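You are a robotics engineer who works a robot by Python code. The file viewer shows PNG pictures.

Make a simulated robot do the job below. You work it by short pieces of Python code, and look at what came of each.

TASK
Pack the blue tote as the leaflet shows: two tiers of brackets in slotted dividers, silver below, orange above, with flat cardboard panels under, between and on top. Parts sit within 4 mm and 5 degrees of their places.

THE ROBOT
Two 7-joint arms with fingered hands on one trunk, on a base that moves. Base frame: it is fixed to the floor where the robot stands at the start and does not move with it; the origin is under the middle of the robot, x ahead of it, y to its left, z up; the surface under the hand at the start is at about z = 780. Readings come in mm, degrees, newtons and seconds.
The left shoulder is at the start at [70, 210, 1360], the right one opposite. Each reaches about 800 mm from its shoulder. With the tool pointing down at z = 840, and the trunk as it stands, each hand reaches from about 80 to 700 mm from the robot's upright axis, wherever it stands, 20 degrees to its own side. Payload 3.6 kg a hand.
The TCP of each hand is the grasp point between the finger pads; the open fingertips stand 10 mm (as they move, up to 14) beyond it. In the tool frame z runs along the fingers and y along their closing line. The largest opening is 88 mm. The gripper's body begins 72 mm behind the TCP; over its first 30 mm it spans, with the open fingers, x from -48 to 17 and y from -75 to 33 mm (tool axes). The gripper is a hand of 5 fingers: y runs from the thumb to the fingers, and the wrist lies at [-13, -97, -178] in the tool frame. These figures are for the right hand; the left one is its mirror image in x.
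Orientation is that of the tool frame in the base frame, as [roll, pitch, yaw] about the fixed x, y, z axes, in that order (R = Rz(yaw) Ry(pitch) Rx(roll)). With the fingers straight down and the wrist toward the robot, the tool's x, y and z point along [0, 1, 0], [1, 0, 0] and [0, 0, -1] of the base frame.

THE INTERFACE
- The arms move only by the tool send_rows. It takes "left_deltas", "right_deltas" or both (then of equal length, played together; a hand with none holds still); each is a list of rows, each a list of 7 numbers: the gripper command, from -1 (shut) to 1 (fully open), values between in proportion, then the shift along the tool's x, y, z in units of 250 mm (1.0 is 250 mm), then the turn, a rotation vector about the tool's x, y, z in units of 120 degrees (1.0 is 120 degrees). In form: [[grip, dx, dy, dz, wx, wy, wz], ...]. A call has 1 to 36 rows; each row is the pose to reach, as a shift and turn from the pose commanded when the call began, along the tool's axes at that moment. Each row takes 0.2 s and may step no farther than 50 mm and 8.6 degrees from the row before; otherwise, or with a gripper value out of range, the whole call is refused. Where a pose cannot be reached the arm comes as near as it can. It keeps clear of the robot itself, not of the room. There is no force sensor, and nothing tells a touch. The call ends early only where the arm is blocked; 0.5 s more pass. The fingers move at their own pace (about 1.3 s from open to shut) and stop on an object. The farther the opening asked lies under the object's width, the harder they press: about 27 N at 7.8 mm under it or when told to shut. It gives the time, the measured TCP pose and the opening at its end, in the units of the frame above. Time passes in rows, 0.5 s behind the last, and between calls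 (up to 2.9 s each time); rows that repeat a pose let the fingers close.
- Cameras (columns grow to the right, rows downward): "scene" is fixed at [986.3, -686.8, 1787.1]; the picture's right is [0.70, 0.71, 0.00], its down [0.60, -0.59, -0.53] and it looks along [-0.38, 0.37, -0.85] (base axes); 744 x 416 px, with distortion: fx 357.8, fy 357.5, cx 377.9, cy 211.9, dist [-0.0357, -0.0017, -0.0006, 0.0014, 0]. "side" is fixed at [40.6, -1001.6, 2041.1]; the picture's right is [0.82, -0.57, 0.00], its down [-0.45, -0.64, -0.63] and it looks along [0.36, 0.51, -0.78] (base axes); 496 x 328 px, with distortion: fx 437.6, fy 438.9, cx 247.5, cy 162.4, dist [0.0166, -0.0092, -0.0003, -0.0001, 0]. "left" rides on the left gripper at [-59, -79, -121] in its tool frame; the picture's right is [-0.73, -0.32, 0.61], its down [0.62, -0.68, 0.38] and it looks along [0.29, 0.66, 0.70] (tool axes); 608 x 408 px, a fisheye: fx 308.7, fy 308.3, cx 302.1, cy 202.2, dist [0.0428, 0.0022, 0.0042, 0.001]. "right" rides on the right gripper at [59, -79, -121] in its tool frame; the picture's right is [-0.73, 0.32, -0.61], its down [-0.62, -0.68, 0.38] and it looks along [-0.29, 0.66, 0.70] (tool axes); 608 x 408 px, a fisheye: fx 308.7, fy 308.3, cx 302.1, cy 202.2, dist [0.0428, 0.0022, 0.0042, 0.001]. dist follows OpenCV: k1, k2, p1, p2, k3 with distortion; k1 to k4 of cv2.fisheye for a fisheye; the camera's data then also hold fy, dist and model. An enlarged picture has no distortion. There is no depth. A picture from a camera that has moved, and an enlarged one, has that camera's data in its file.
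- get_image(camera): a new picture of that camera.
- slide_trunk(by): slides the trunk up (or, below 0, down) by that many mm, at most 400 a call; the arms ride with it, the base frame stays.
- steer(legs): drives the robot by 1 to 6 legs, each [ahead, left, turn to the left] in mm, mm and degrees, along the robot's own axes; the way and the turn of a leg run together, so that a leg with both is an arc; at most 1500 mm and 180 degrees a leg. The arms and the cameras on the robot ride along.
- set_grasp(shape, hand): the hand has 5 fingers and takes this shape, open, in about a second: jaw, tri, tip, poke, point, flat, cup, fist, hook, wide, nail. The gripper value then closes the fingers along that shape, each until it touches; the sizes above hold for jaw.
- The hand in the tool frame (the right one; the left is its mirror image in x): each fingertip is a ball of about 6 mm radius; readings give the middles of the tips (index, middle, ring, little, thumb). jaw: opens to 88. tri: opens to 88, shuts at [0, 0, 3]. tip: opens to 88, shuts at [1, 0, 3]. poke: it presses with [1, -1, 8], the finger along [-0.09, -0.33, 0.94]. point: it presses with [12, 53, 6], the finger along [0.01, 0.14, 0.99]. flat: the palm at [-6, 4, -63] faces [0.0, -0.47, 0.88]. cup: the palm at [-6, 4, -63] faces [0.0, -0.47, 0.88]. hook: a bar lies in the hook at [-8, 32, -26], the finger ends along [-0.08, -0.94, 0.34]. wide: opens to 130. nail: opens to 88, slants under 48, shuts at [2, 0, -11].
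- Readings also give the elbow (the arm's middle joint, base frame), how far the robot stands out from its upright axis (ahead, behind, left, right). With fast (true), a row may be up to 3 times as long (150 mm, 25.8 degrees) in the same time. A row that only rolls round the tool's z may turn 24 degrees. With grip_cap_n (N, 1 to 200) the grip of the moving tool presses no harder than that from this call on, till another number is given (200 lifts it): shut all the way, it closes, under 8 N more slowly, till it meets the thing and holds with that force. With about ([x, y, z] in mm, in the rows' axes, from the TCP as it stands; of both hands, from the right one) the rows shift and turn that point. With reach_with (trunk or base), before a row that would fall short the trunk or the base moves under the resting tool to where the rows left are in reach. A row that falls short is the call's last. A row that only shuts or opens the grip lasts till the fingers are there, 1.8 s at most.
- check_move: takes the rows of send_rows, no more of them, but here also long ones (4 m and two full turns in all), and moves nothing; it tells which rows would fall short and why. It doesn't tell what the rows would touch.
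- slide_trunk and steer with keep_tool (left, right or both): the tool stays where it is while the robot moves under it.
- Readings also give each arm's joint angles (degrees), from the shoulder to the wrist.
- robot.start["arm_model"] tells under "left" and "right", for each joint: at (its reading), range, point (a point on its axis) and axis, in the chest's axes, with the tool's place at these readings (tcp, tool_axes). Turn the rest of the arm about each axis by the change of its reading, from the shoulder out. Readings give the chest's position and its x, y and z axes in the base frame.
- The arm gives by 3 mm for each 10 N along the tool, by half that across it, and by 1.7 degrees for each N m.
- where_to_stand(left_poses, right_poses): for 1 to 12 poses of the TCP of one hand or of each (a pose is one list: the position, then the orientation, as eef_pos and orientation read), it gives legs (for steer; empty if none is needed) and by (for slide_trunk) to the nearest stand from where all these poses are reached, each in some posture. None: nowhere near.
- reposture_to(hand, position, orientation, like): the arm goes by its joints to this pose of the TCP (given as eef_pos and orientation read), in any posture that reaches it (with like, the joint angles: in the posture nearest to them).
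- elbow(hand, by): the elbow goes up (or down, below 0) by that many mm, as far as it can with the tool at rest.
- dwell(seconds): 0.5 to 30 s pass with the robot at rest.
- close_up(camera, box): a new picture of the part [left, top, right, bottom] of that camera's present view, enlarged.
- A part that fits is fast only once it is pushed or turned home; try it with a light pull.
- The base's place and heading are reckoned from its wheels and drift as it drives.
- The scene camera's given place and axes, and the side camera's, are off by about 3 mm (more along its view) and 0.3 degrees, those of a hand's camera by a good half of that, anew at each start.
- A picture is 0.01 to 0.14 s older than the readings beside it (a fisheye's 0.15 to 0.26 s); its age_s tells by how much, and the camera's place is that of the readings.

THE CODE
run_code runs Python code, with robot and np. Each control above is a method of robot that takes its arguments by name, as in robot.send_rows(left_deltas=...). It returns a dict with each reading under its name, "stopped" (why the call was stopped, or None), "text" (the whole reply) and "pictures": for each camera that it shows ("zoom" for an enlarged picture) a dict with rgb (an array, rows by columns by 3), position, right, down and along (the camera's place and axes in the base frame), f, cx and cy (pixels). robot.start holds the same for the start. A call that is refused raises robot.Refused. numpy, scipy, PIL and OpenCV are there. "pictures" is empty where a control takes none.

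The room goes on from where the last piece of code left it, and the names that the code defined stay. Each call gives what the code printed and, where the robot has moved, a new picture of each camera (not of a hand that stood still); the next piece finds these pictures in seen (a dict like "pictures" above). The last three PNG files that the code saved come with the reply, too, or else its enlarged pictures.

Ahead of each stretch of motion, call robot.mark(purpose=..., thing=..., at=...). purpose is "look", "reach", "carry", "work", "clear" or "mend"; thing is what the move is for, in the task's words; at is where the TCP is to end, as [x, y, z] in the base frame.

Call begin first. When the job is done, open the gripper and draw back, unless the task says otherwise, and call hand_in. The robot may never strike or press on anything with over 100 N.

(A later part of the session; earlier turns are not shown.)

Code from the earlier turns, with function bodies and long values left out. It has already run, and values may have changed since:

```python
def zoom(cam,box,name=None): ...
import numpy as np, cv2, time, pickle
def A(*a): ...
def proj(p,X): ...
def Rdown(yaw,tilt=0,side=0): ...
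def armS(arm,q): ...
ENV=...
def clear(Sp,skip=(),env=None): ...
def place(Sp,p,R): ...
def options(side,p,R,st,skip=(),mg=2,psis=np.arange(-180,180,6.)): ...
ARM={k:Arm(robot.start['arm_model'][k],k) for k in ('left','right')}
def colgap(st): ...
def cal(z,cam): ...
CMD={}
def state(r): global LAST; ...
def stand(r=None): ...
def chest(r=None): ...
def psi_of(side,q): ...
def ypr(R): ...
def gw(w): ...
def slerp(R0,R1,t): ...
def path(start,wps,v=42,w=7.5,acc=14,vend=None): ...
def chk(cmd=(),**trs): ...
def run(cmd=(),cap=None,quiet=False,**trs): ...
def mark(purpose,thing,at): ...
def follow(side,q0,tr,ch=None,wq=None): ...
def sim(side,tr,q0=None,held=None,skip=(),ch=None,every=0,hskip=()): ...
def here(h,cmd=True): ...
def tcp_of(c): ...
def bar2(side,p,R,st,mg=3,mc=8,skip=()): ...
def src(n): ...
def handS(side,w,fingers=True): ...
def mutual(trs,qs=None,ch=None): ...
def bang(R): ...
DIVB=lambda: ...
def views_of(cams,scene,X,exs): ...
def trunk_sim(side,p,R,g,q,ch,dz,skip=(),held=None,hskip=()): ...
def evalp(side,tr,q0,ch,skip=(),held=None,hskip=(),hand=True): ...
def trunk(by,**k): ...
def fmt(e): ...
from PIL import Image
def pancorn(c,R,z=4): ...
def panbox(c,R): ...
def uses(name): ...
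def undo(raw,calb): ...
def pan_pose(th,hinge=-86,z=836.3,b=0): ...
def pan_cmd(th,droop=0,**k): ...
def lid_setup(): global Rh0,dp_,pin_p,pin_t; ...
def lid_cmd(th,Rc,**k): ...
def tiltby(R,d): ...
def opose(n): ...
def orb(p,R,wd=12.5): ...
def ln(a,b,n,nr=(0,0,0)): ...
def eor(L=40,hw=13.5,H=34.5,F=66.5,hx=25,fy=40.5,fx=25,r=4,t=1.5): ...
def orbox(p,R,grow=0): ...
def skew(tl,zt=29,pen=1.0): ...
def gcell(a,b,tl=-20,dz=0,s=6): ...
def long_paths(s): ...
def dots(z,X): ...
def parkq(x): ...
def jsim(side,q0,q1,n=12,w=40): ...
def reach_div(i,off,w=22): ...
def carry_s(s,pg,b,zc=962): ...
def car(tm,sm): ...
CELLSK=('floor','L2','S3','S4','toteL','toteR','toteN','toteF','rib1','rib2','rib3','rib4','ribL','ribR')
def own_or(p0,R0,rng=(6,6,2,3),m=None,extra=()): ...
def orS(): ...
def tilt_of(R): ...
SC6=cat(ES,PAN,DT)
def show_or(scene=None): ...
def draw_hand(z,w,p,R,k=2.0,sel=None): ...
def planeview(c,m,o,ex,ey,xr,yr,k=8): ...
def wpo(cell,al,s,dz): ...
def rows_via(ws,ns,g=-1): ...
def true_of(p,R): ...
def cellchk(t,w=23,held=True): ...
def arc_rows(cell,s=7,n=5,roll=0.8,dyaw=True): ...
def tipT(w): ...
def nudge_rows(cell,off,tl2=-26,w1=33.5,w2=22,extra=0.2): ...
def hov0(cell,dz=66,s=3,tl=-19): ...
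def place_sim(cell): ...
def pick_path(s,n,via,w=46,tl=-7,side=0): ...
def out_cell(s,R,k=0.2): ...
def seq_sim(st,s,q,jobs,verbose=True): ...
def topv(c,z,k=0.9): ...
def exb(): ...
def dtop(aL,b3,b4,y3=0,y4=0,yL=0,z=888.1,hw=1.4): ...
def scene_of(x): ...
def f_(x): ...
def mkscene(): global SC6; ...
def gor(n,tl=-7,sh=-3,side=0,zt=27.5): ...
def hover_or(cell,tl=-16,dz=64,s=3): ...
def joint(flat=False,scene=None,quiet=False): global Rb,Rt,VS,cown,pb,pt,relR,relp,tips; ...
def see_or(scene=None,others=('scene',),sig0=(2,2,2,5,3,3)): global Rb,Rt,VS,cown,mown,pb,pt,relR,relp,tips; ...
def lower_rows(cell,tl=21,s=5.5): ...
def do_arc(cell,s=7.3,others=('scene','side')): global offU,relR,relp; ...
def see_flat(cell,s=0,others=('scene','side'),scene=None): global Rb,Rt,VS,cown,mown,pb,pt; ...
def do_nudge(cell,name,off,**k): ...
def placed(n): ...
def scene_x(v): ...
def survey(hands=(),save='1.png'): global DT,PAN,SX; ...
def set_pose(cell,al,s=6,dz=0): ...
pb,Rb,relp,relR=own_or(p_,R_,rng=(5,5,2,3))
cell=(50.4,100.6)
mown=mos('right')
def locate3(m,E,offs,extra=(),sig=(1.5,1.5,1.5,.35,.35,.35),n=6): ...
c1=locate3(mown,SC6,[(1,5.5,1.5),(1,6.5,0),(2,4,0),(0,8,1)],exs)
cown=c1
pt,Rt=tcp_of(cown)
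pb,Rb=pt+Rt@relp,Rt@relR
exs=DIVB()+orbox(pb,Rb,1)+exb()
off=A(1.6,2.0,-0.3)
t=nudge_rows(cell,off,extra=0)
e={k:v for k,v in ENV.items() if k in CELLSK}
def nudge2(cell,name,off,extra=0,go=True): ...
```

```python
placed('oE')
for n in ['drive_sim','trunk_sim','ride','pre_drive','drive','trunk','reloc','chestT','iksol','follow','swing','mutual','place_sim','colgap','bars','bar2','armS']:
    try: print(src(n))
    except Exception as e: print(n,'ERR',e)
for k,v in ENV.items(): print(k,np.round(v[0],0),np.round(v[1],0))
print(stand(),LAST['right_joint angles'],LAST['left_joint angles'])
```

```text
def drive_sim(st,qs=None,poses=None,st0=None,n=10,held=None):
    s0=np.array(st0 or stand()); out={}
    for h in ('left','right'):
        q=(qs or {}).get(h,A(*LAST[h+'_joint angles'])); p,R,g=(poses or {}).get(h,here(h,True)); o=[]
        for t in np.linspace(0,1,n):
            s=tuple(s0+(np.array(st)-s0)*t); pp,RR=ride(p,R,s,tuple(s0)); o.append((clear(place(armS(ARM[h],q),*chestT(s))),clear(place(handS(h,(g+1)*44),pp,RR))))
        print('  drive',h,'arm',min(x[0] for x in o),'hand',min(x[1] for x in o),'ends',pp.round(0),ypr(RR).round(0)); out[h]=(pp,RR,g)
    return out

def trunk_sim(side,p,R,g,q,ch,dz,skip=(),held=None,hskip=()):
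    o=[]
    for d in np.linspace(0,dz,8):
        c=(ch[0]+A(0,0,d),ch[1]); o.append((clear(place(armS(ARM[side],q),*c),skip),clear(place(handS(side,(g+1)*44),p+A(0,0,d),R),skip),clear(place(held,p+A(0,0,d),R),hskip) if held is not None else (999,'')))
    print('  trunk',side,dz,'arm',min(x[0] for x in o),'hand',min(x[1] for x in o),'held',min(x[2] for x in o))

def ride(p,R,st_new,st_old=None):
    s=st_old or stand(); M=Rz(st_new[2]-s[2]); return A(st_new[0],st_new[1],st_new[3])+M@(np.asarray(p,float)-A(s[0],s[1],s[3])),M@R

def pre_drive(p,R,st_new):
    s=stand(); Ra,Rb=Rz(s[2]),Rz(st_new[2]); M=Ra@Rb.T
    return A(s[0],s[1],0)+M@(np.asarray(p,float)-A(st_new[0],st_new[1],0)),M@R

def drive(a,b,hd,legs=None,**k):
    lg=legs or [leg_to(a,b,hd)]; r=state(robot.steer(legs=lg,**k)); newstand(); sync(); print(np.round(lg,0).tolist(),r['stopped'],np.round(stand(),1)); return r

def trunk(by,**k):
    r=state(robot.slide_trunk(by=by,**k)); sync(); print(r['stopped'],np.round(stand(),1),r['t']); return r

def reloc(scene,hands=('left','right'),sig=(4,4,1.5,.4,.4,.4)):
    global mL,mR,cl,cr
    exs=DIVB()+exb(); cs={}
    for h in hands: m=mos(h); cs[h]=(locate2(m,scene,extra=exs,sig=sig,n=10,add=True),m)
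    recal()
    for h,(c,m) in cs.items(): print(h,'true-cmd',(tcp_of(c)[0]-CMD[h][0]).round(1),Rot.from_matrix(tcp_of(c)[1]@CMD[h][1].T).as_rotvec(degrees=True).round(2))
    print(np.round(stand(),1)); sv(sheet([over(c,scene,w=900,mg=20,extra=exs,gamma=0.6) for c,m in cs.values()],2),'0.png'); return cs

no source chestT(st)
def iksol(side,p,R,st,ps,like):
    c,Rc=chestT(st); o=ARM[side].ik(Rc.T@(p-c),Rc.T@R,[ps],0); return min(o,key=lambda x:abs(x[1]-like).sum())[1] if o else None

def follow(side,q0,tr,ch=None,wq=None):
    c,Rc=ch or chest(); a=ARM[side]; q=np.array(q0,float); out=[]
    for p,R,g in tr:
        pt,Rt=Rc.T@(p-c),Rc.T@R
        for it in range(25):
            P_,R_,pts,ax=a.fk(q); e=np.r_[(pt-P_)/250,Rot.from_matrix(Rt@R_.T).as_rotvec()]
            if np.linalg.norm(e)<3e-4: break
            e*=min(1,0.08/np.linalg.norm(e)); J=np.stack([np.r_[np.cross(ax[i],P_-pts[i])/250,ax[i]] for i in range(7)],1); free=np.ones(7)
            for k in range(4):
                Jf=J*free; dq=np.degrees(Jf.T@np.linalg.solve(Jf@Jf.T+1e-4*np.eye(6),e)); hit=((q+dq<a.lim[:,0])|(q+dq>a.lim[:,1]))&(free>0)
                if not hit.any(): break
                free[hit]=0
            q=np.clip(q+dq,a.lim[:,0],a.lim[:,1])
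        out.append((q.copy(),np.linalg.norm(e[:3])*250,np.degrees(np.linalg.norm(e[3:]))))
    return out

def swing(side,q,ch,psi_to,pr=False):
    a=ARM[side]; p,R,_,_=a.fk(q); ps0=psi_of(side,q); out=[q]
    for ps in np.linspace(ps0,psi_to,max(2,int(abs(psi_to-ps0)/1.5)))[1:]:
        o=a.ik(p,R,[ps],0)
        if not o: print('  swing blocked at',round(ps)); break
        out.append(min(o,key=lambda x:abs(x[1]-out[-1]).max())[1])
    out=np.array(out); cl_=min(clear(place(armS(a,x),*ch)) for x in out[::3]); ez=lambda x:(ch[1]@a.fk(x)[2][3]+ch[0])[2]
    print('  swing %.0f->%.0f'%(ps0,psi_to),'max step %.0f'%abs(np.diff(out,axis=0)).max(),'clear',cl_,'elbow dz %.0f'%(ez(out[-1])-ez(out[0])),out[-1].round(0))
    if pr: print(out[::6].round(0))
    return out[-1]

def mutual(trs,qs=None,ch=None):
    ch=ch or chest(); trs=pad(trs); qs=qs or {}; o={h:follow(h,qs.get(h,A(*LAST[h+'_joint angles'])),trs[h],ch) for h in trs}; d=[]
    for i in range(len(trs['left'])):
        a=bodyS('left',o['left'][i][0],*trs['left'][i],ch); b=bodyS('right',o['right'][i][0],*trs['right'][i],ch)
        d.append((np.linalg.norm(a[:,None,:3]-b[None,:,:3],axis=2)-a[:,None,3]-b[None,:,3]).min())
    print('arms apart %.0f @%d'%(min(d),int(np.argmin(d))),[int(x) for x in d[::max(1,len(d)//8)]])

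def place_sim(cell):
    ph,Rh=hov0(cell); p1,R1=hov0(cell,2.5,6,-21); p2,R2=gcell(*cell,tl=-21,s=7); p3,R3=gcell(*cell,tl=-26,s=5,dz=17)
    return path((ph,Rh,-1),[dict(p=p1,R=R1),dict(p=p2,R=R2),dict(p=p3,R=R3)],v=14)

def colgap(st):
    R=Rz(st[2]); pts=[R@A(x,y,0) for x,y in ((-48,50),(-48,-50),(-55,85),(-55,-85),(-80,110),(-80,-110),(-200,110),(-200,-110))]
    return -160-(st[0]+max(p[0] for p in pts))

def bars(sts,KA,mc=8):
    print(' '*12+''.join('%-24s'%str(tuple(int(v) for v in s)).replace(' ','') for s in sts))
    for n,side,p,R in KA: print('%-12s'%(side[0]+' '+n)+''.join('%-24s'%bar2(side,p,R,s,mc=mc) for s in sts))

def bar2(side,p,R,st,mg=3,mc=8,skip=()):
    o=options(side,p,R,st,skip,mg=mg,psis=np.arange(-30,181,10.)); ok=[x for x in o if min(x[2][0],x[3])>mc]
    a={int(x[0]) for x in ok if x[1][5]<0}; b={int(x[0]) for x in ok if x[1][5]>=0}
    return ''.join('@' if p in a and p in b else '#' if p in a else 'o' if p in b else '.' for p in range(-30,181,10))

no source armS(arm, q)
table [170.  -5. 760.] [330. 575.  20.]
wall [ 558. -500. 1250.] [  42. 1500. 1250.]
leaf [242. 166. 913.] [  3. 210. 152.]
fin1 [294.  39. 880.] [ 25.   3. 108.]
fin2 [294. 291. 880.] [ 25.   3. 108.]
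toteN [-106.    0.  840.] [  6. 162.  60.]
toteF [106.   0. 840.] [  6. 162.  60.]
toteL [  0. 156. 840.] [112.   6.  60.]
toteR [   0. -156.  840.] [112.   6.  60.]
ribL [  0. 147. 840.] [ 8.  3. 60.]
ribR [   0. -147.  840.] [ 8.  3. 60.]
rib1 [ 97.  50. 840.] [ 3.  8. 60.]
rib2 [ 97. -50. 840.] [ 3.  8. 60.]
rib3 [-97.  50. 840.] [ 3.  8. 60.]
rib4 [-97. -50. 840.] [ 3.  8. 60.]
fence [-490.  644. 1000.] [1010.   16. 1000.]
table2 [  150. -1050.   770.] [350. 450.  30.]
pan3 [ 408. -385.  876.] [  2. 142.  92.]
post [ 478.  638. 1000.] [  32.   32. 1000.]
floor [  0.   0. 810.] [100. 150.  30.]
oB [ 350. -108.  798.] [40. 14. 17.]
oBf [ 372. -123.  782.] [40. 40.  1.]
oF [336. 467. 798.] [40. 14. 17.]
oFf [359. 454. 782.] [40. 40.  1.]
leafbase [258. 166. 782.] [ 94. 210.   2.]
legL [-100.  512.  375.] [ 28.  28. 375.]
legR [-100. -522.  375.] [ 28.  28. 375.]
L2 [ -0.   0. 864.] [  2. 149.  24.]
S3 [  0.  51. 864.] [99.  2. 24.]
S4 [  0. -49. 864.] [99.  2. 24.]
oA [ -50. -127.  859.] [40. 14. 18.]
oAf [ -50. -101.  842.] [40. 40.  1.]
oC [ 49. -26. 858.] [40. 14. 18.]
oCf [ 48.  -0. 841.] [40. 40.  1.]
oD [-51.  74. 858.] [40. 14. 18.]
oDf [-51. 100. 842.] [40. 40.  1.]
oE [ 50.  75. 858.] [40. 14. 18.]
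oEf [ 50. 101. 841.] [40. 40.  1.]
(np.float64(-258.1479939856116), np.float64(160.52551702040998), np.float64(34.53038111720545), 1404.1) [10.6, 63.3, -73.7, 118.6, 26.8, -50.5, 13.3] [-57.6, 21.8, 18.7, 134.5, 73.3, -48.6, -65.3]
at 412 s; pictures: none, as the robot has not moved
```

```python
n='oF'; s0=stand()
KA=[('tl%d sd%d'%(tl,sd),'right',*gor(n,tl,side=sd,zt=25.5)) for tl,sd in ((-3,8),(-3,0),(-3,14),(-7,8),(0,8),(0,14),(-3,-8))]
sk=('oF','oFf')
def bars2(sts,KA,mc=8,skip=()):
    print(' '*14+''.join('%-24s'%str(tuple(int(v) for v in s)).replace(' ','') for s in sts))
    for n_,side,p,R in KA: print('%-14s'%(side[0]+' '+n_)+''.join('%-24s'%bar2(side,p,R,s,mc=mc,skip=skip) for s in sts))
bars2([(s0[0],s0[1],s0[2],z) for z in (1300,1260,1220,1180)],KA,mc=12,skip=sk)
bars2([(-220,160,40,z) for z in (1320,1280,1250,1220)],KA,mc=12,skip=sk)
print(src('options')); print(colgap((-220,160,40)),colgap(s0),colgap((-215,172,42)))
```

```text
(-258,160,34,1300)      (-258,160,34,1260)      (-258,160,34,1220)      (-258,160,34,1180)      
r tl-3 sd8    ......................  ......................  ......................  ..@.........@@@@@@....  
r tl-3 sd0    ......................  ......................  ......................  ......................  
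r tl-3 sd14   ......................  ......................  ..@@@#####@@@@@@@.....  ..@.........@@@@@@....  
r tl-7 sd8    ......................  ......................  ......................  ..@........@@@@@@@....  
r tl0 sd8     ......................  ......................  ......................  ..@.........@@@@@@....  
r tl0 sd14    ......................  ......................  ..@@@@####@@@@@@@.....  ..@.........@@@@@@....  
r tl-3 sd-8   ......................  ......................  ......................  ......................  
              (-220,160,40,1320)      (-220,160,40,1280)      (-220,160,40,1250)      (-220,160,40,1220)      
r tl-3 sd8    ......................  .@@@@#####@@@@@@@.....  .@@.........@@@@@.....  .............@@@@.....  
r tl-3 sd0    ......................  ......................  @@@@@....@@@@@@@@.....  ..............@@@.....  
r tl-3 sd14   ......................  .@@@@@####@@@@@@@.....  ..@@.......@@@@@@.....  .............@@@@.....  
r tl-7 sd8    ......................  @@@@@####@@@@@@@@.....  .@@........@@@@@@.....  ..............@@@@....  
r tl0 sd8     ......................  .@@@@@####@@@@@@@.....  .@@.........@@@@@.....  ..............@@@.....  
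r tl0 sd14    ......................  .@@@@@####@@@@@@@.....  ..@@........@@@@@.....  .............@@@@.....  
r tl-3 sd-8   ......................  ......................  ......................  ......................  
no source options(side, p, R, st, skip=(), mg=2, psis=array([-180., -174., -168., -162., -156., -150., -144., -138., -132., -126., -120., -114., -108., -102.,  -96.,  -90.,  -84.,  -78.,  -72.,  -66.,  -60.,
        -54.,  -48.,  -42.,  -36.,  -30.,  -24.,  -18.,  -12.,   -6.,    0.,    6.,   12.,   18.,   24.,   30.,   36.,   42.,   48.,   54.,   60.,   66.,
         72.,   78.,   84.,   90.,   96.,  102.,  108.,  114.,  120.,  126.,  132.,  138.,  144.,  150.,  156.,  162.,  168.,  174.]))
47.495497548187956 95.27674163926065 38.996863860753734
at 412 s; pictures: none, as the robot has not moved
```

```python
def tab(st,tl,sd,psis=(70,80,90,100,110,120,130)):
    p,R=gor('oF',tl,side=sd,zt=25.5); o=options('right',p,R,st,sk,mg=2,psis=np.array(psis,float)); best={}
    for x in o:
        if x[1][5]<0: best[int(x[0])]=x
    print(np.round(st).astype(int),tl,sd,'hand',clear(place(handS('right',46),p,R),sk),' | '.join('%d: %s self %d q4 %d'%(k,v[2],v[3],v[1][3]) for k,v in best.items() if k in(80,100,120)))
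    return best
for z in (1235,1220,1205,1190):
    for sd in (10,14):
        b_=tab((s0[0],s0[1],s0[2],z),-4,sd)
for st in ((-220,160,40,1280),(-220,160,40,1265),(-215,172,42,1290),(-215,172,42,1275)):
    for sd in (8,12): b_=tab(st,-4,sd)
print({k:v[1].round(0) for k,v in b_.items()})
```

```text
[-258  161   35 1235] -4 10 hand (14.0, 'table') 
[-258  161   35 1235] -4 14 hand (13.5, 'table') 80: (32.3, 'leaf') self 92 q4 26 | 100: (34.0, 'leaf') self 96 q4 26 | 120: (37.0, 'leaf') self 96 q4 26
[-258  161   35 1220] -4 10 hand (14.0, 'table') 80: (36.6, 'leaf') self 87 q4 20 | 100: (38.5, 'leaf') self 91 q4 20 | 120: (41.4, 'leaf') self 91 q4 20
[-258  161   35 1220] -4 14 hand (13.5, 'table') 80: (28.3, 'leaf') self 100 q4 33 | 100: (30.7, 'leaf') self 105 q4 33 | 120: (34.5, 'leaf') self 104 q4 33
[-258  161   35 1205] -4 10 hand (14.0, 'table') 80: (29.8, 'leaf') self 98 q4 29 | 100: (32.5, 'leaf') self 102 q4 29 | 120: (37.3, 'leaf') self 101 q4 29
[-258  161   35 1205] -4 14 hand (13.5, 'table') 80: (24.1, 'leaf') self 107 q4 38 | 100: (27.3, 'leaf') self 112 q4 38 | 120: (32.6, 'leaf') self 110 q4 38
[-258  161   35 1190] -4 10 hand (14.0, 'table') 80: (25.3, 'leaf') self 104 q4 35 | 100: (28.5, 'leaf') self 109 q4 35 | 120: (34.2, 'leaf') self 107 q4 35
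[-258  161   35 1190] -4 14 hand (13.5, 'table') 80: (20.6, 'leaf') self 112 q4 43 | 100: (24.2, 'leaf') self 117 q4 43 | 120: (30.7, 'leaf') self 115 q4 43
[-220  160   40 1280] -4 8 hand (14.2, 'table') 80: (29.9, 'leaf') self 96 q4 30 | 100: (32.8, 'leaf') self 101 q4 30 | 120: (37.8, 'leaf') self 101 q4 30
[-220  160   40 1280] -4 12 hand (13.7, 'table') 80: (23.7, 'leaf') self 104 q4 39 | 100: (27.0, 'leaf') self 110 q4 39 | 120: (33.0, 'leaf') self 109 q4 39
[-220  160   40 1265] -4 8 hand (14.2, 'table') 80: (24.4, 'leaf') self 105 q4 37 | 100: (28.0, 'leaf') self 110 q4 37 | 120: (34.2, 'leaf') self 109 q4 37
[-220  160   40 1265] -4 12 hand (13.7, 'table') 80: (19.3, 'leaf') self 112 q4 44 | 100: (23.1, 'leaf') self 117 q4 44 | 120: (30.0, 'leaf') self 116 q4 44
[-215  172   42 1290] -4 8 hand (14.2, 'table') 80: (23.5, 'leaf') self 111 q4 41 | 100: (27.4, 'leaf') self 117 q4 41 | 120: (34.3, 'leaf') self 116 q4 41
[-215  172   42 1290] -4 12 hand (13.7, 'table') 80: (19.0, 'leaf') self 117 q4 47 | 100: (22.8, 'leaf') self 123 q4 47 | 120: (30.1, 'leaf') self 122 q4 47
[-215  172   42 1275] -4 8 hand (14.2, 'table') 80: (18.6, 'leaf') self 118 q4 46 | 100: (22.6, 'leaf') self 124 q4 46 | 120: (31.2, 'leaf') self 123 q4 46
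[-215  172   42 1275] -4 12 hand (13.7, 'table') 80: (15.2, 'leaf') self 123 q4 52 | 100: (19.5, 'leaf') self 130 q4 52 | 120: (27.6, 'leaf') self 128 q4 52
{70: array([ 53.,  12., -78.,  52.,  23., -79., 128.]), 80: array([ 57.,  13., -88.,  52.,  31., -76., 133.]), 90: array([ 61.,  12., -98.,  52.,  39., -74., 136.]), 100: array([  66.,   11., -108.,   52.,   47.,  -71.,  140.]), 110: array([  70.,   10., -117.,   52.,   55.,  -67.,  143.]), 120: array([  73.,    7., -127.,   52.,   63.,  -63.,  145.]), 130: array([  77.,    5., -136.,   52.,   71.,  -59.,  147.])}
at 412 s; pictures: none, as the robot has not moved
```

```python
n='oF'; TL,SD,DZ=-4,11,188; pg,Rg=gor(n,TL,side=SD,zt=25.5); s=here('right'); q0=A(*LAST['right_joint angles']); ch=chest(); print(pg,ypr(Rg))
pa=pg+A(0,0,DZ+38)
t1=path(s,[dict(p=s[0]+A(0,3,22),v=16,r=10),dict(p=A(s[0][0]+3,s[0][1]+22,952),R=slerp(s[1],Rg,0.1),r=40),dict(p=A(170,410,1030),R=slerp(s[1],Rg,0.65),g=gw(46),r=90),dict(p=pa,R=Rg,g=gw(46))])
e1=evalp('right',t1,q0,ch,sk); print(len(t1),fmt(e1)); q1=sim('right',t1,every=2); x=chk(right=t1)
trunk_sim('right',pa,Rg,gw(46),q1,ch,-DZ); pl,Rl,gl=here('left'); trunk_sim('left',pl,Rl,gl,A(*LAST['left_joint angles']),ch,-DZ)
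ch2=(ch[0]-A(0,0,DZ),ch[1]); t2=path((pa-A(0,0,DZ),Rg,gw(46)),[dict(p=pg,v=14)]); e2=evalp('right',t2,q1,ch2,sk); print(fmt(e2))
mutual({'right':t1,'left':[here('left')]})
```

```text
[340.01 468.54 807.66] [-30.9  -4.   11. ]
20 arm=(104.4, 'fence') self=107.3 hand=(1.8, 'oE') short=0.1 mg=0 jump=15 psi=88 q=[71, -1, -94, 35, 46, -75, 118]
right 20 rows arm (104.4, 'fence')@19 self (107.3, 'chest')@19 hand (1.8, 'oE')@0 held - short 0.1 psi [97, 87, 63, 79, 89, 89, 87] end [ 71.  -1. -94.  35.  46. -75. 118.]
    0 [ 48.  81. 892.] ((145.4, 'toteF'), (177.9, 'chest'), (1.8, 'oE'), (999, '')) [ 11.  64. -73. 121.  28. -52.  14.]
    2 [ 50.  95. 935.] ((185.7, 'fin1'), (144.3, 'chest'), (35.7, 'toteL'), (999, '')) [ 11.  67. -70. 130.  26. -58.  24.]
    4 [ 70. 149. 964.] ((212.8, 'toteL'), (122.7, 'chest'), (46.8, 'toteL'), (999, '')) [ 14.  61. -64. 132.  26. -68.  38.]
    6 [ 95. 216. 981.] ((195.8, 'leaf'), (127.8, 'chest'), (84.9, 'toteL'), (999, '')) [ 19.  49. -60. 127.  24. -79.  48.]
    8 [121. 282. 998.] ((170.1, 'leaf'), (153.8, 'chest'), (80.0, 'fin2'), (999, '')) [ 45.  43. -83. 120.  28. -81.  75.]
    10 [ 147.  348. 1014.] ((189.5, 'leaf'), (173.4, 'chest'), (87.6, 'fin2'), (999, '')) [ 64.  32. -97. 109.  35. -81.  97.]
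    12 [ 182.  400. 1026.] ((199.4, 'fence'), (158.7, 'chest'), (70.9, 'leaf'), (999, '')) [  71.   23. -101.   96.   41.  -81.  110.]
    14 [ 232.  431. 1031.] ((161.8, 'fence'), (147.3, 'chest'), (47.6, 'leaf'), (999, '')) [ 72.  17. -99.  82.  43. -81. 116.]
    16 [ 289.  451. 1033.] ((133.1, 'fence'), (133.2, 'chest'), (36.4, 'leaf'), (999, '')) [ 72.  10. -97.  63.  44. -80. 119.]
    18 [ 332.  466. 1033.] ((109.8, 'fence'), (113.3, 'chest'), (42.0, 'leaf'), (999, '')) [ 71.   1. -94.  41.  45. -76. 119.]
check(20 rows): every row is in reach
  trunk right -188 arm (44.0, 'leaf') hand (22.9, 'oF') held (999, '')
  trunk left -188 arm (63.1, 'fence') hand (36.3, 'table') held (999, '')
arm=(38.3, 'leaf') self=85.9 hand=(13.9, 'table') short=1.1 mg=8 jump=7 psi=87 q=[67, -9, -95, 17, 46, -66, 113]
arms apart 256 @10 [310, 310, 310, 294, 264, 256, 279, 300, 310, 310]
at 412 s; pictures: scene, side
```

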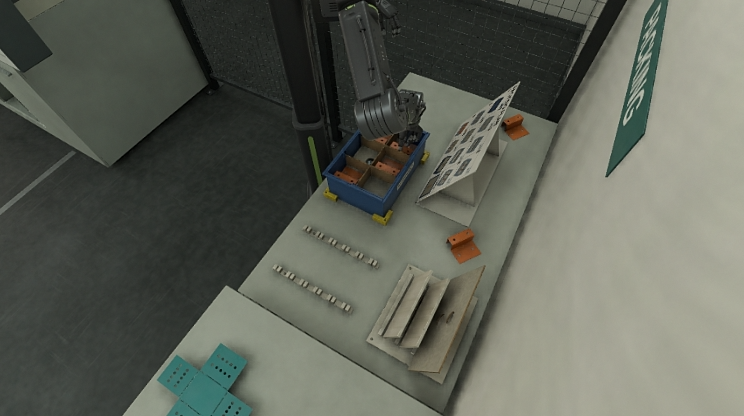

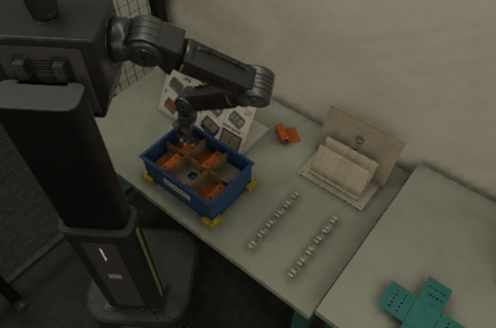

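```python
DZ=197; pa=pg+A(0,0,DZ+34)
def mk1(v,k,tl,sd,r=90):
    Rv=Rdown(90+59*k,tl,sd)
    return path(s,[dict(p=s[0]+A(0,3,22),v=16,r=10),dict(p=A(s[0][0]+3,s[0][1]+22,950),R=slerp(s[1],Rv,0.1),r=40),dict(p=A(*v),R=Rv,g=gw(46),r=r),dict(p=pa,R=Rg,g=gw(46))])
for v in ((165,440,1020),(165,440,970)):
    for k,tl,sd in ((0.65,-10,6),(0.5,-20,0),(0.5,-20,-10),(0.3,-20,0),(0.7,-20,-8),(0.7,0,-5),(0.4,0,0)):
        t1=mk1(v,k,tl,sd); o=follow('right',q0,t1,ch); e1=evalp('right',t1[4:],o[3][0],ch,sk); print(v,k,tl,sd,len(t1),fmt(e1),'q6min',round(min(x[0][5] for x in o)))
print(ARM['right'].lim.T)
```

```text
(165, 440, 1020) 0.65 -10 6 33 arm=(102.0, 'fence') self=95.4 hand=(42.0, 'leaf') short=0.1 mg=0 jump=12 psi=58 q=[63, -2, -66, 36, 19, -80, 110] q6min -81
(165, 440, 1020) 0.5 -20 0 33 arm=(102.1, 'fence') self=97.0 hand=(43.8, 'leaf') short=0.0 mg=0 jump=10 psi=59 q=[63, -2, -67, 36, 21, -80, 111] q6min -81
(165, 440, 1020) 0.5 -20 -10 33 arm=(102.2, 'fence') self=88.9 hand=(44.6, 'leaf') short=0.0 mg=0 jump=14 psi=61 q=[64, -2, -68, 36, 22, -80, 111] q6min -81
(165, 440, 1020) 0.3 -20 0 31 arm=(102.2, 'fence') self=97.8 hand=(43.2, 'leaf') short=0.0 mg=0 jump=11 psi=61 q=[64, -2, -68, 36, 22, -80, 111] q6min -81
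(165, 440, 1020) 0.7 -20 -8 34 arm=(102.1, 'fence') self=90.4 hand=(44.8, 'leaf') short=0.1 mg=0 jump=12 psi=60 q=[63, -2, -68, 36, 21, -80, 111] q6min -81
(165, 440, 1020) 0.7 0 -5 34 arm=(97.6, 'fence') self=50.3 hand=(41.3, 'leaf') short=0.1 mg=1 jump=17 psi=10 q=[53, -13, -21, 36, -24, -80, 95] q6min -80
(165, 440, 1020) 0.4 0 0 32 arm=(97.6, 'fence') self=53.5 hand=(40.3, 'leaf') short=0.0 mg=0 jump=15 psi=11 q=[53, -12, -22, 36, -23, -80, 95] q6min -81
(165, 440, 970) 0.65 -10 6 33 arm=(79.7, 'leaf') self=93.1 hand=(38.7, 'leaf') short=0.1 mg=0 jump=12 psi=57 q=[63, -3, -65, 36, 18, -80, 110] q6min -81
(165, 440, 970) 0.5 -20 0 32 arm=(101.8, 'fence') self=88.9 hand=(40.6, 'leaf') short=0.0 mg=0 jump=12 psi=57 q=[62, -3, -64, 36, 18, -80, 110] q6min -81
(165, 440, 970) 0.5 -20 -10 33 arm=(97.9, 'fence') self=56.5 hand=(41.6, 'leaf') short=0.0 mg=0 jump=16 psi=14 q=[54, -11, -25, 36, -20, -80, 96] q6min -81
(165, 440, 970) 0.3 -20 0 31 arm=(101.9, 'fence') self=92.1 hand=(39.8, 'leaf') short=0.0 mg=0 jump=10 psi=58 q=[63, -2, -66, 36, 19, -80, 110] q6min -81
(165, 440, 970) 0.7 -20 -8 34 arm=(98.0, 'fence') self=59.1 hand=(42.0, 'leaf') short=0.1 mg=0 jump=11 psi=15 q=[54, -11, -25, 36, -20, -80, 96] q6min -81
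(165, 440, 970) 0.7 0 -5 34 arm=(71.3, 'leaf') self=58.5 hand=(37.8, 'leaf') short=0.1 mg=0 jump=10 psi=15 q=[54, -11, -26, 36, -19, -80, 97] q6min -81
(165, 440, 970) 0.4 0 0 31 arm=(80.9, 'leaf') self=54.7 hand=(36.5, 'leaf') short=0.0 mg=1 jump=10 psi=12 q=[53, -12, -23, 36, -22, -80, 96] q6min -80
[[ -66.  -23. -147.    2. -164.  -81. -172.]
 [ 170.  147.  147.  144.  164.   81.  172.]]
at 412 s; pictures: none, as the robot has not moved
```

```python
def mk1(v,k,tl,sd,r=90):
    Rv=Rdown(90-121*k,tl,sd)
    return path(s,[dict(p=s[0]+A(0,3,22),v=16,r=10),dict(p=A(s[0][0]+3,s[0][1]+22,950),R=slerp(s[1],Rv,0.1),r=40),dict(p=A(*v),R=Rv,g=gw(46),r=r),dict(p=pa,R=Rg,g=gw(46))])
for v in ((165,440,1020),(165,440,975)):
    for k,tl,sd in ((0.65,-10,6),(0.65,0,10),(0.65,10,10),(0.65,5,20),(0.5,0,10),(0.8,10,10),(0.5,-10,20)):
        t1=mk1(v,k,tl,sd); o=follow('right',q0,t1,ch); e1=evalp('right',t1[4:],o[3][0],ch,sk); print(v,k,tl,sd,len(t1),fmt(e1),'q6min',round(min(x[0][5] for x in o)))
```

```text
(165, 440, 1020) 0.65 -10 6 20 arm=(104.0, 'fence') self=107.4 hand=(40.7, 'leaf') short=0.1 mg=0 jump=12 psi=81 q=[70, -1, -88, 36, 40, -77, 117] q6min -81
(165, 440, 1020) 0.65 0 10 20 arm=(104.0, 'fence') self=107.6 hand=(40.4, 'leaf') short=0.1 mg=0 jump=17 psi=82 q=[70, -1, -88, 36, 41, -77, 117] q6min -81
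(165, 440, 1020) 0.65 10 10 21 arm=(96.6, 'fence') self=16.0 hand=(40.8, 'leaf') short=0.1 mg=0 jump=14 psi=-3 q=[52, -16, -9, 36, -35, -78, 91] q6min -81
(165, 440, 1020) 0.65 5 20 21 arm=(96.8, 'fence') self=22.1 hand=(39.5, 'leaf') short=0.0 mg=0 jump=13 psi=0 q=[52, -16, -11, 36, -33, -78, 92] q6min -81
(165, 440, 1020) 0.5 0 10 21 arm=(103.3, 'fence') self=102.2 hand=(39.3, 'leaf') short=0.0 mg=0 jump=17 psi=73 q=[67, -1, -80, 36, 33, -78, 114] q6min -81
(165, 440, 1020) 0.8 10 10 21 arm=(105.7, 'fence') self=110.5 hand=(42.2, 'leaf') short=0.1 mg=0 jump=46 psi=112 q=[79, -3, -117, 36, 68, -69, 123] q6min -81
(165, 440, 1020) 0.5 -10 20 21 arm=(103.1, 'fence') self=103.0 hand=(37.5, 'leaf') short=0.0 mg=0 jump=12 psi=70 q=[66, -1, -77, 36, 30, -79, 114] q6min -81
(165, 440, 975) 0.65 -10 6 20 arm=(103.4, 'fence') self=104.9 hand=(38.4, 'leaf') short=0.1 mg=0 jump=12 psi=75 q=[68, -1, -81, 36, 34, -78, 115] q6min -81
(165, 440, 975) 0.65 0 10 20 arm=(96.8, 'fence') self=22.4 hand=(38.0, 'leaf') short=0.1 mg=0 jump=11 psi=0 q=[52, -15, -12, 36, -32, -78, 92] q6min -81
(165, 440, 975) 0.65 10 10 21 arm=(97.0, 'fence') self=27.0 hand=(38.6, 'leaf') short=0.1 mg=0 jump=11 psi=2 q=[52, -15, -14, 36, -31, -79, 93] q6min -81
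(165, 440, 975) 0.65 5 20 21 arm=(97.1, 'fence') self=35.3 hand=(37.3, 'leaf') short=0.1 mg=0 jump=12 psi=4 q=[52, -14, -15, 36, -29, -79, 93] q6min -81
(165, 440, 975) 0.5 0 10 21 arm=(97.1, 'fence') self=34.1 hand=(36.1, 'leaf') short=0.0 mg=0 jump=18 psi=5 q=[53, -14, -16, 36, -29, -79, 94] q6min -81
(165, 440, 975) 0.8 10 10 21 arm=(96.5, 'fence') self=8.3 hand=(39.4, 'leaf') short=0.0 mg=0 jump=19 psi=-4 q=[52, -17, -8, 36, -36, -78, 91] q6min -81
(165, 440, 975) 0.5 -10 20 21 arm=(102.6, 'fence') self=88.9 hand=(34.1, 'leaf') short=0.1 mg=0 jump=17 psi=65 q=[65, -2, -72, 36, 26, -79, 112] q6min -81
at 412 s; pictures: none, as the robot has not moved
```

```python
res=[]
for v in ((165,440,1020),(185,440,1040),(150,425,1030),(200,430,1060)):
    for k in (0.55,0.7,0.85):
        for tl,sd in ((-10,6),(-20,0),(-10,-8),(-20,10),(-20,-12),(-5,-15)):
            t1=mk1(v,k,tl,sd); o=follow('right',q0,t1,ch); qs=np.array([x[0] for x in o]); ps=[psi_of('right',q) for q in qs]
            res.append((round(min(ps)),round(ps[-1]),round(abs(np.diff(qs,axis=0)).max()),int((qs[:,5]<-80).sum()),round(max(x[1]+x[2] for x in o),1),len(t1),v,k,tl,sd))
for r_ in sorted(res,key=lambda x:-x[0])[:25]: print(r_)
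print({k:(v if k!='pictures' else '') for k,v in x.items()} if isinstance(x,dict) else '')
```

```text
(74, 109, 16, 9, np.float64(0.1), 21, (200, 430, 1060), 0.85, -20, -12)
(74, 119, 22, 10, np.float64(0.1), 21, (200, 430, 1060), 0.85, -5, -15)
(73, 106, 16, 8, np.float64(0.1), 21, (165, 440, 1020), 0.85, -20, -12)
(73, 108, 16, 9, np.float64(0.1), 21, (185, 440, 1040), 0.85, -20, -12)
(73, 119, 22, 10, np.float64(0.1), 21, (185, 440, 1040), 0.85, -5, -15)
(73, 108, 17, 7, np.float64(0.1), 21, (150, 425, 1030), 0.85, -20, -12)
(72, 118, 22, 10, np.float64(0.1), 21, (165, 440, 1020), 0.85, -5, -15)
(72, 99, 14, 10, np.float64(0.1), 21, (185, 440, 1040), 0.7, -20, -12)
(72, 120, 23, 11, np.float64(0.1), 21, (150, 425, 1030), 0.85, -5, -15)
(72, 100, 15, 10, np.float64(0.0), 21, (200, 430, 1060), 0.7, -20, -12)
(72, 108, 22, 10, np.float64(0.1), 21, (200, 430, 1060), 0.7, -5, -15)
(71, 108, 20, 10, np.float64(0.1), 21, (165, 440, 1020), 0.7, -5, -15)
(71, 108, 22, 10, np.float64(0.1), 21, (185, 440, 1040), 0.7, -5, -15)
(71, 101, 15, 10, np.float64(0.1), 21, (150, 425, 1030), 0.7, -20, -12)
(71, 111, 24, 10, np.float64(0.1), 21, (150, 425, 1030), 0.7, -5, -15)
(71, 90, 16, 10, np.float64(0.1), 22, (200, 430, 1060), 0.55, -20, -12)
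(70, 98, 16, 10, np.float64(0.1), 21, (165, 440, 1020), 0.7, -20, -12)
(70, 88, 15, 11, np.float64(0.1), 22, (185, 440, 1040), 0.55, -20, -12)
(70, 99, 13, 6, np.float64(0.0), 21, (150, 425, 1030), 0.85, -20, 0)
(70, 109, 20, 5, np.float64(0.0), 21, (200, 430, 1060), 0.85, -10, -8)
(69, 87, 15, 11, np.float64(0.0), 22, (165, 440, 1020), 0.55, -20, -12)
(69, 109, 20, 5, np.float64(0.1), 21, (185, 440, 1040), 0.85, -10, -8)
(69, 91, 19, 9, np.float64(0.1), 21, (150, 425, 1030), 0.55, -20, -12)
(69, 99, 19, 8, np.float64(0.1), 21, (150, 425, 1030), 0.55, -5, -15)
(69, 88, 11, 11, np.float64(0.1), 21, (200, 430, 1060), 0.7, -20, 0)
{'stopped': None, 'text': 'every row is in reach\nright fingertips at the last pose, as now bent (base frame): [[639.0, 412.0, 1032.0], [635.0, 399.0, 1029.0], [610.0, 381.0, 1076.0], [607.0, 372.0, 1080.0], [603.0, 414.0, 1033.0]]', 'every row is in reach': '', 'right fingertips at the last pose, as now bent (base frame)': [[639.0, 412.0, 1032.0], [635.0, 399.0, 1029.0], [610.0, 381.0, 1076.0], [607.0, 372.0, 1080.0], [603.0, 414.0, 1033.0]], 'pictures': ''}
at 412 s; pictures: none, as the robot has not moved
```

```python
t1=mk1((168,445,1020),0.85,-20,-5); e1=evalp('right',t1[3:],follow('right',q0,t1[:3],ch)[-1][0],ch,sk); print(len(t1),fmt(e1)); q1=sim('right',t1,every=2); x=chk(right=t1); mutual({'right':t1,'left':[here('left')]})
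assert 'every row is in reach' in x['text'] and e1['hand'][0]>30 and e1['arm'][0]>60
mark('reach','fifth orange bracket',pg); r=run(cmd=('right',),right=t1)
q1=A(*LAST['right_joint angles']); trunk_sim('right',*here('right'),q1,chest(),-DZ); trunk_sim('left',*here('left'),A(*LAST['left_joint angles']),chest(),-DZ)
```

```text
21 arm=(105.2, 'fence') self=110.9 hand=(42.9, 'leaf') short=0.0 mg=0 jump=13 psi=99 q=[75, -1, -105, 36, 56, -73, 120]
right 21 rows arm (105.2, 'fence')@20 self (110.9, 'chest')@20 hand (1.6, 'oE')@0 held - short 0.0 psi [97, 83, 69, 82, 90, 95, 98] end [  75.   -1. -105.   36.   56.  -73.  120.]
    0 [ 48.  81. 892.] ((145.2, 'toteF'), (178.0, 'chest'), (1.6, 'oE'), (999, '')) [ 11.  64. -73. 121.  28. -52.  14.]
    2 [ 51.  98. 938.] ((187.5, 'fin1'), (141.0, 'chest'), (36.1, 'toteL'), (999, '')) [ 13.  66. -70. 130.  29. -61.  23.]
    4 [ 67. 148. 960.] ((206.6, 'leaf'), (126.5, 'chest'), (41.1, 'toteL'), (999, '')) [ 16.  58. -65. 129.  30. -73.  36.]
    6 [ 86. 204. 971.] ((184.5, 'leaf'), (136.8, 'chest'), (70.6, 'toteL'), (999, '')) [ 28.  50. -70. 124.  31. -81.  52.]
    8 [105. 259. 982.] ((176.1, 'leaf'), (163.3, 'chest'), (86.0, 'fin2'), (999, '')) [ 51.  43. -89. 117.  39. -81.  76.]
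    10 [124. 315. 994.] ((189.0, 'leaf'), (174.5, 'chest'), (73.2, 'fin2'), (999, '')) [ 64.  33. -98. 107.  47. -81.  93.]
    12 [ 143.  370. 1005.] ((194.2, 'leaf'), (157.8, 'chest'), (82.6, 'leaf'), (999, '')) [  71.   22. -102.   95.   56.  -81.  106.]
    14 [ 171.  421. 1016.] ((146.2, 'fence'), (141.0, 'chest'), (73.0, 'leaf'), (999, '')) [  75.   13. -104.   80.   63.  -81.  114.]
    16 [ 230.  452. 1026.] ((118.7, 'fence'), (130.2, 'chest'), (54.9, 'leaf'), (999, '')) [  76.    8. -104.   64.   62.  -80.  119.]
    18 [ 306.  464. 1035.] ((110.5, 'fence'), (120.8, 'chest'), (42.9, 'leaf'), (999, '')) [  76.    3. -104.   48.   57.  -76.  121.]
    20 [ 340.  469. 1039.] ((105.2, 'fence'), (110.9, 'chest'), (47.6, 'leaf'), (999, '')) [  75.   -1. -105.   36.   56.  -73.  120.]
check(21 rows): every row is in reach
arms apart 256 @10 [310, 310, 310, 289, 262, 255, 273, 286, 310, 310, 310]
t 416.9 stopped None stand [-258.1  160.5   34.5 1406.2]
  right [ 340.2  467.  1037.9] [-30.7  -3.9  10.9] w 45.1 q [  80.   -1. -118.   40.   67.  -69.  125.] psi 113
   err [ 0.2 -1.6 -0.7] [-0.1  -0.02  0.19]
  trunk right -197 arm (46.8, 'leaf') hand (19.7, 'oF') held (999, '')
  trunk left -197 arm (62.1, 'fence') hand (29.0, 'table') held (999, '')
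at 417 s; pictures: scene, right, side
```

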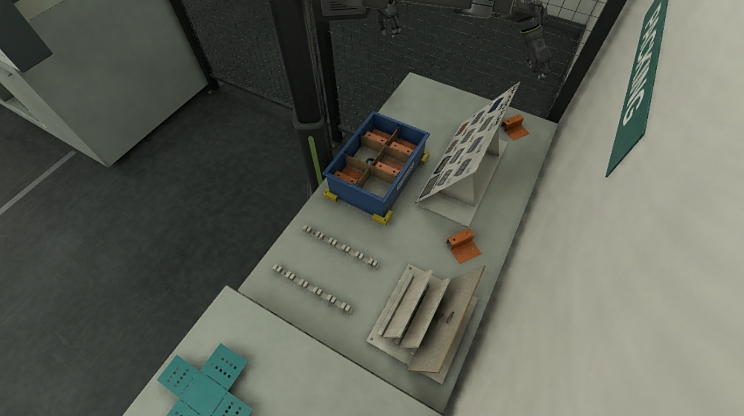

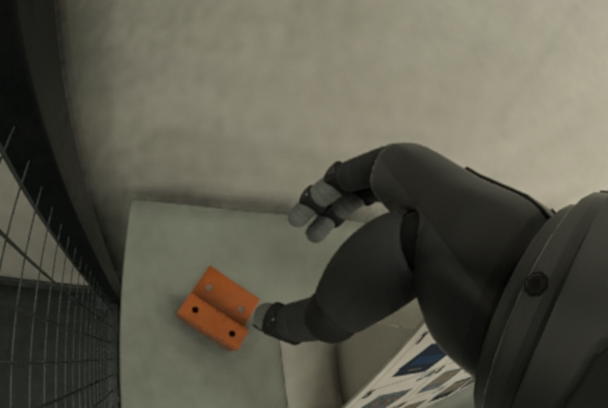

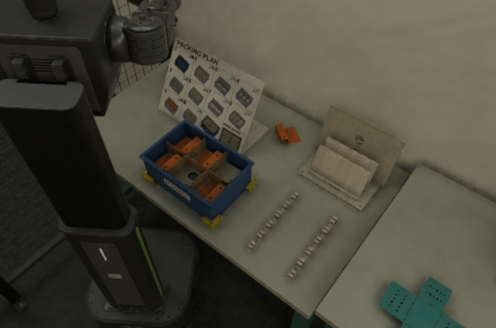

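```python
survey(save='1.png')
def boxE(k):
    c,h=ENV[k][:2]; R=ENV[k][2] if len(ENV[k])>2 else np.eye(3); P=[]
    for ax in range(3):
        o=[i for i in range(3) if i!=ax]
        for s1 in(-1,1):
            for s2 in(-1,1):
                for t_ in np.linspace(-1,1,max(2,int(h[ax]/5))):
                    v=np.zeros(3); v[ax]=t_*h[ax]; v[o[0]]=s1*h[o[0]]; v[o[1]]=s2*h[o[1]]; P.append(np.r_[c+R@v,R[:,ax]])
    return np.array(P)
EL=boxE('leaf'); ims=[]
for cam,box in (('scene',[440,0,580,140]),('side',[120,0,260,140])):
    z=cal(zoom(cam,box),cam); im=np.array(z['rgb']).copy(); uv=proj(z,EL[:,:3])
    for u,v in uv: cv2.circle(im,(int(round(u)),int(round(v))),1,(0,255,0),-1)
    S=place(armS(ARM['right'],q1),*chest()); uv=proj(z,S[:,:3])
    for (u,v),s_ in zip(uv,S): cv2.circle(im,(int(round(u)),int(round(v))),int(s_[3]*z['f']/((s_[:3]-z['position'])@z['along'])),(255,255,0),1)
    ims.append(im)
hh=max(i.shape[0] for i in ims); Image.fromarray(np.hstack([np.pad(i,((0,hh-i.shape[0]),(0,0),(0,0))) for i in ims])).save('2.png')
p_,R_,rp_,rR_=own_or(*opose('oF'),rng=(8,8,3,4))
```

```text
L2 -0.6 S3 50.2 S4 -49.4 top 887.2 | panel (0.2,-1.2) 0.24 z 840.3 cams [[-0.0, 0.1, 0.6], [0.4, -0.2, 0.7]]
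   oA [ -50.4 -100.6  840.2] 0.9
   oC [ 48.2  -1.  840.2] 1.1
   oD [-50.8 100.1 840.2] 0.2
   oE [ 50.5 100.6 840.2] -1.3
grid [196, 196, 196, 196]
scores [191, 191, 191, 191] fit [-0.02 -0.02  0.09 -0.01  0.02 -0.01] sd [0.08 0.1  0.39 0.11 0.19 0.09] n [211] inl 0.94 med 0.18
[335.2 468.2 781.9] [-124.4   -0.2   -0.2] TCP in bracket [ -3.7   3.1 256.8] [93.5 -3.9 10.8] tips [[-12.8, 30.6, 253.3], [0.1, 32.0, 250.4], [-3.0, -27.0, 255.8]]
at 417 s; pictures: 1.png, 2.png, 0.png
```

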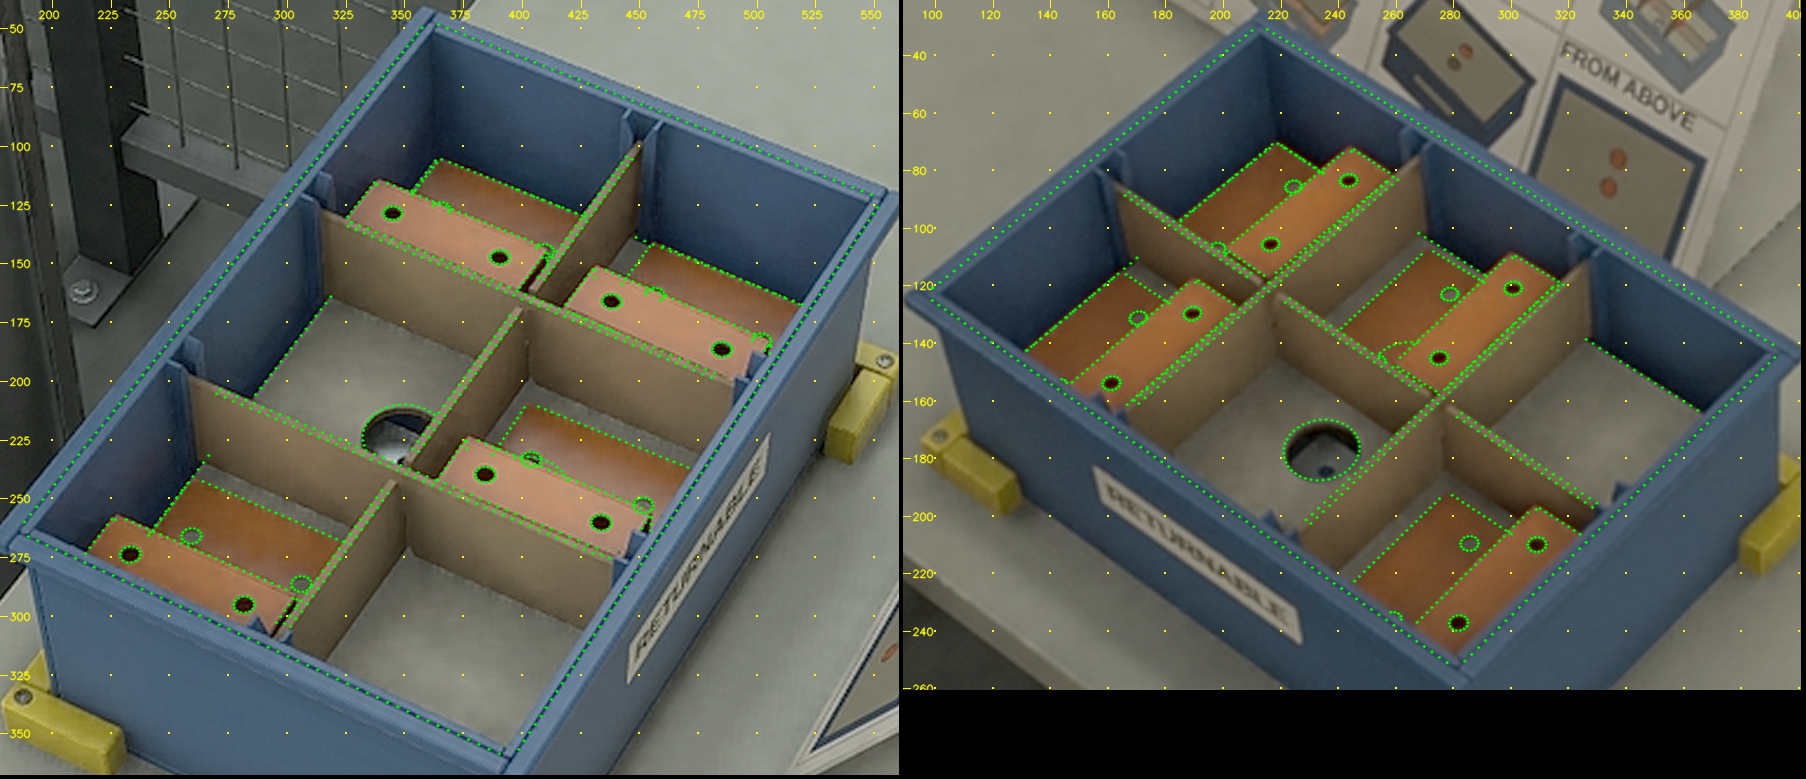

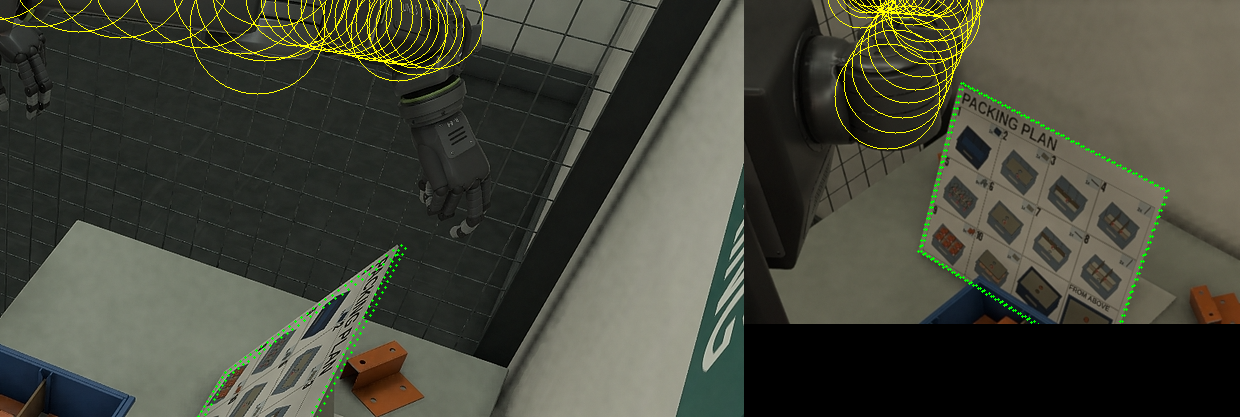

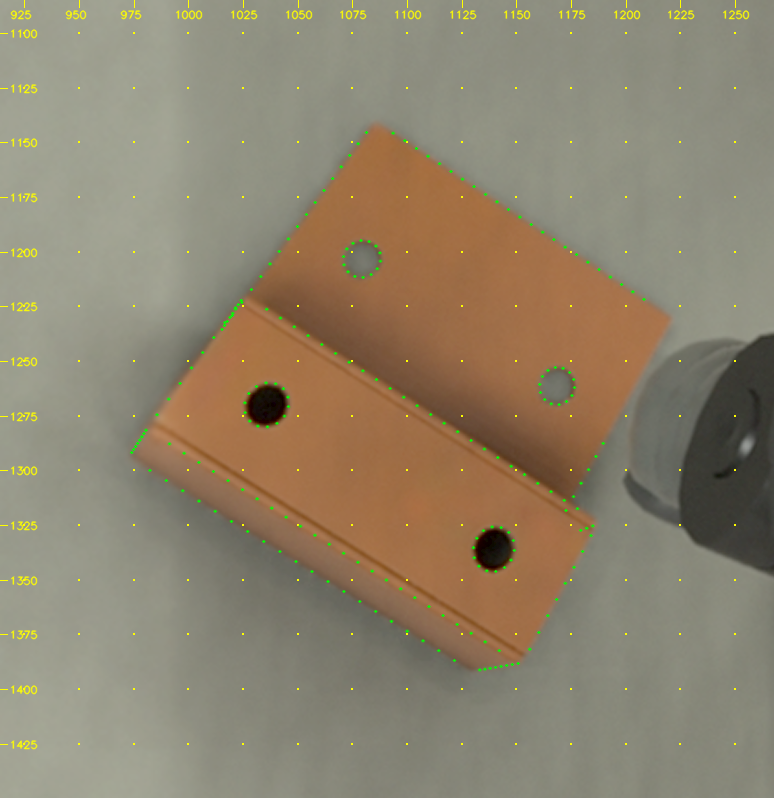

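```python
mark('reach','fifth orange bracket',pg); r=trunk(-DZ)
print(here('right'),CMD['right'][0],LAST['right_joint angles'])
p_,R_,rp_,rR_=own_or(p_,R_,rng=(6,6,3,3))
```

```text
sync left [-208.7  465.2  805.4] [-12.23  13.63   0.06] read-cmd [-0.9  1.2  1.6]
sync right [340.2 465.7 841.9] [-30.89  -4.    11.  ] read-cmd [ 1.4  0.5 -0.8]
None [-258.1  160.5   34.5 1207. ] 419.7
(array([340.19, 465.73, 841.93]), array([[ 0.52,  0.86,  0.04],
       [ 0.84, -0.51,  0.2 ],
       [ 0.19, -0.07, -0.98]]), np.float64(0.045454545454545414)) [340.19 465.73 841.93] [79.7, -0.9, -117.5, 40.5, 67.3, -69.4, 124.8]
grid [111, 111, 111, 99]
scores [106, 106, 106, 80] fit [-0.    0.03 -0.07  0.02 -0.   -0.  ] sd [0.06 0.13 0.26 0.09 0.12 0.08] n [126] inl 0.88 med 0.23
[335.2 465.8 780.2] [-124.5   -0.2   -0.3] TCP in bracket [-3.1  4.  61.8] [93.6 -3.8 10.7] tips [[-12.3, 31.4, 58.3], [0.7, 32.8, 55.4], [-2.4, -26.2, 60.8]]
at 420 s; pictures: scene, right, left, side, 0.png
```

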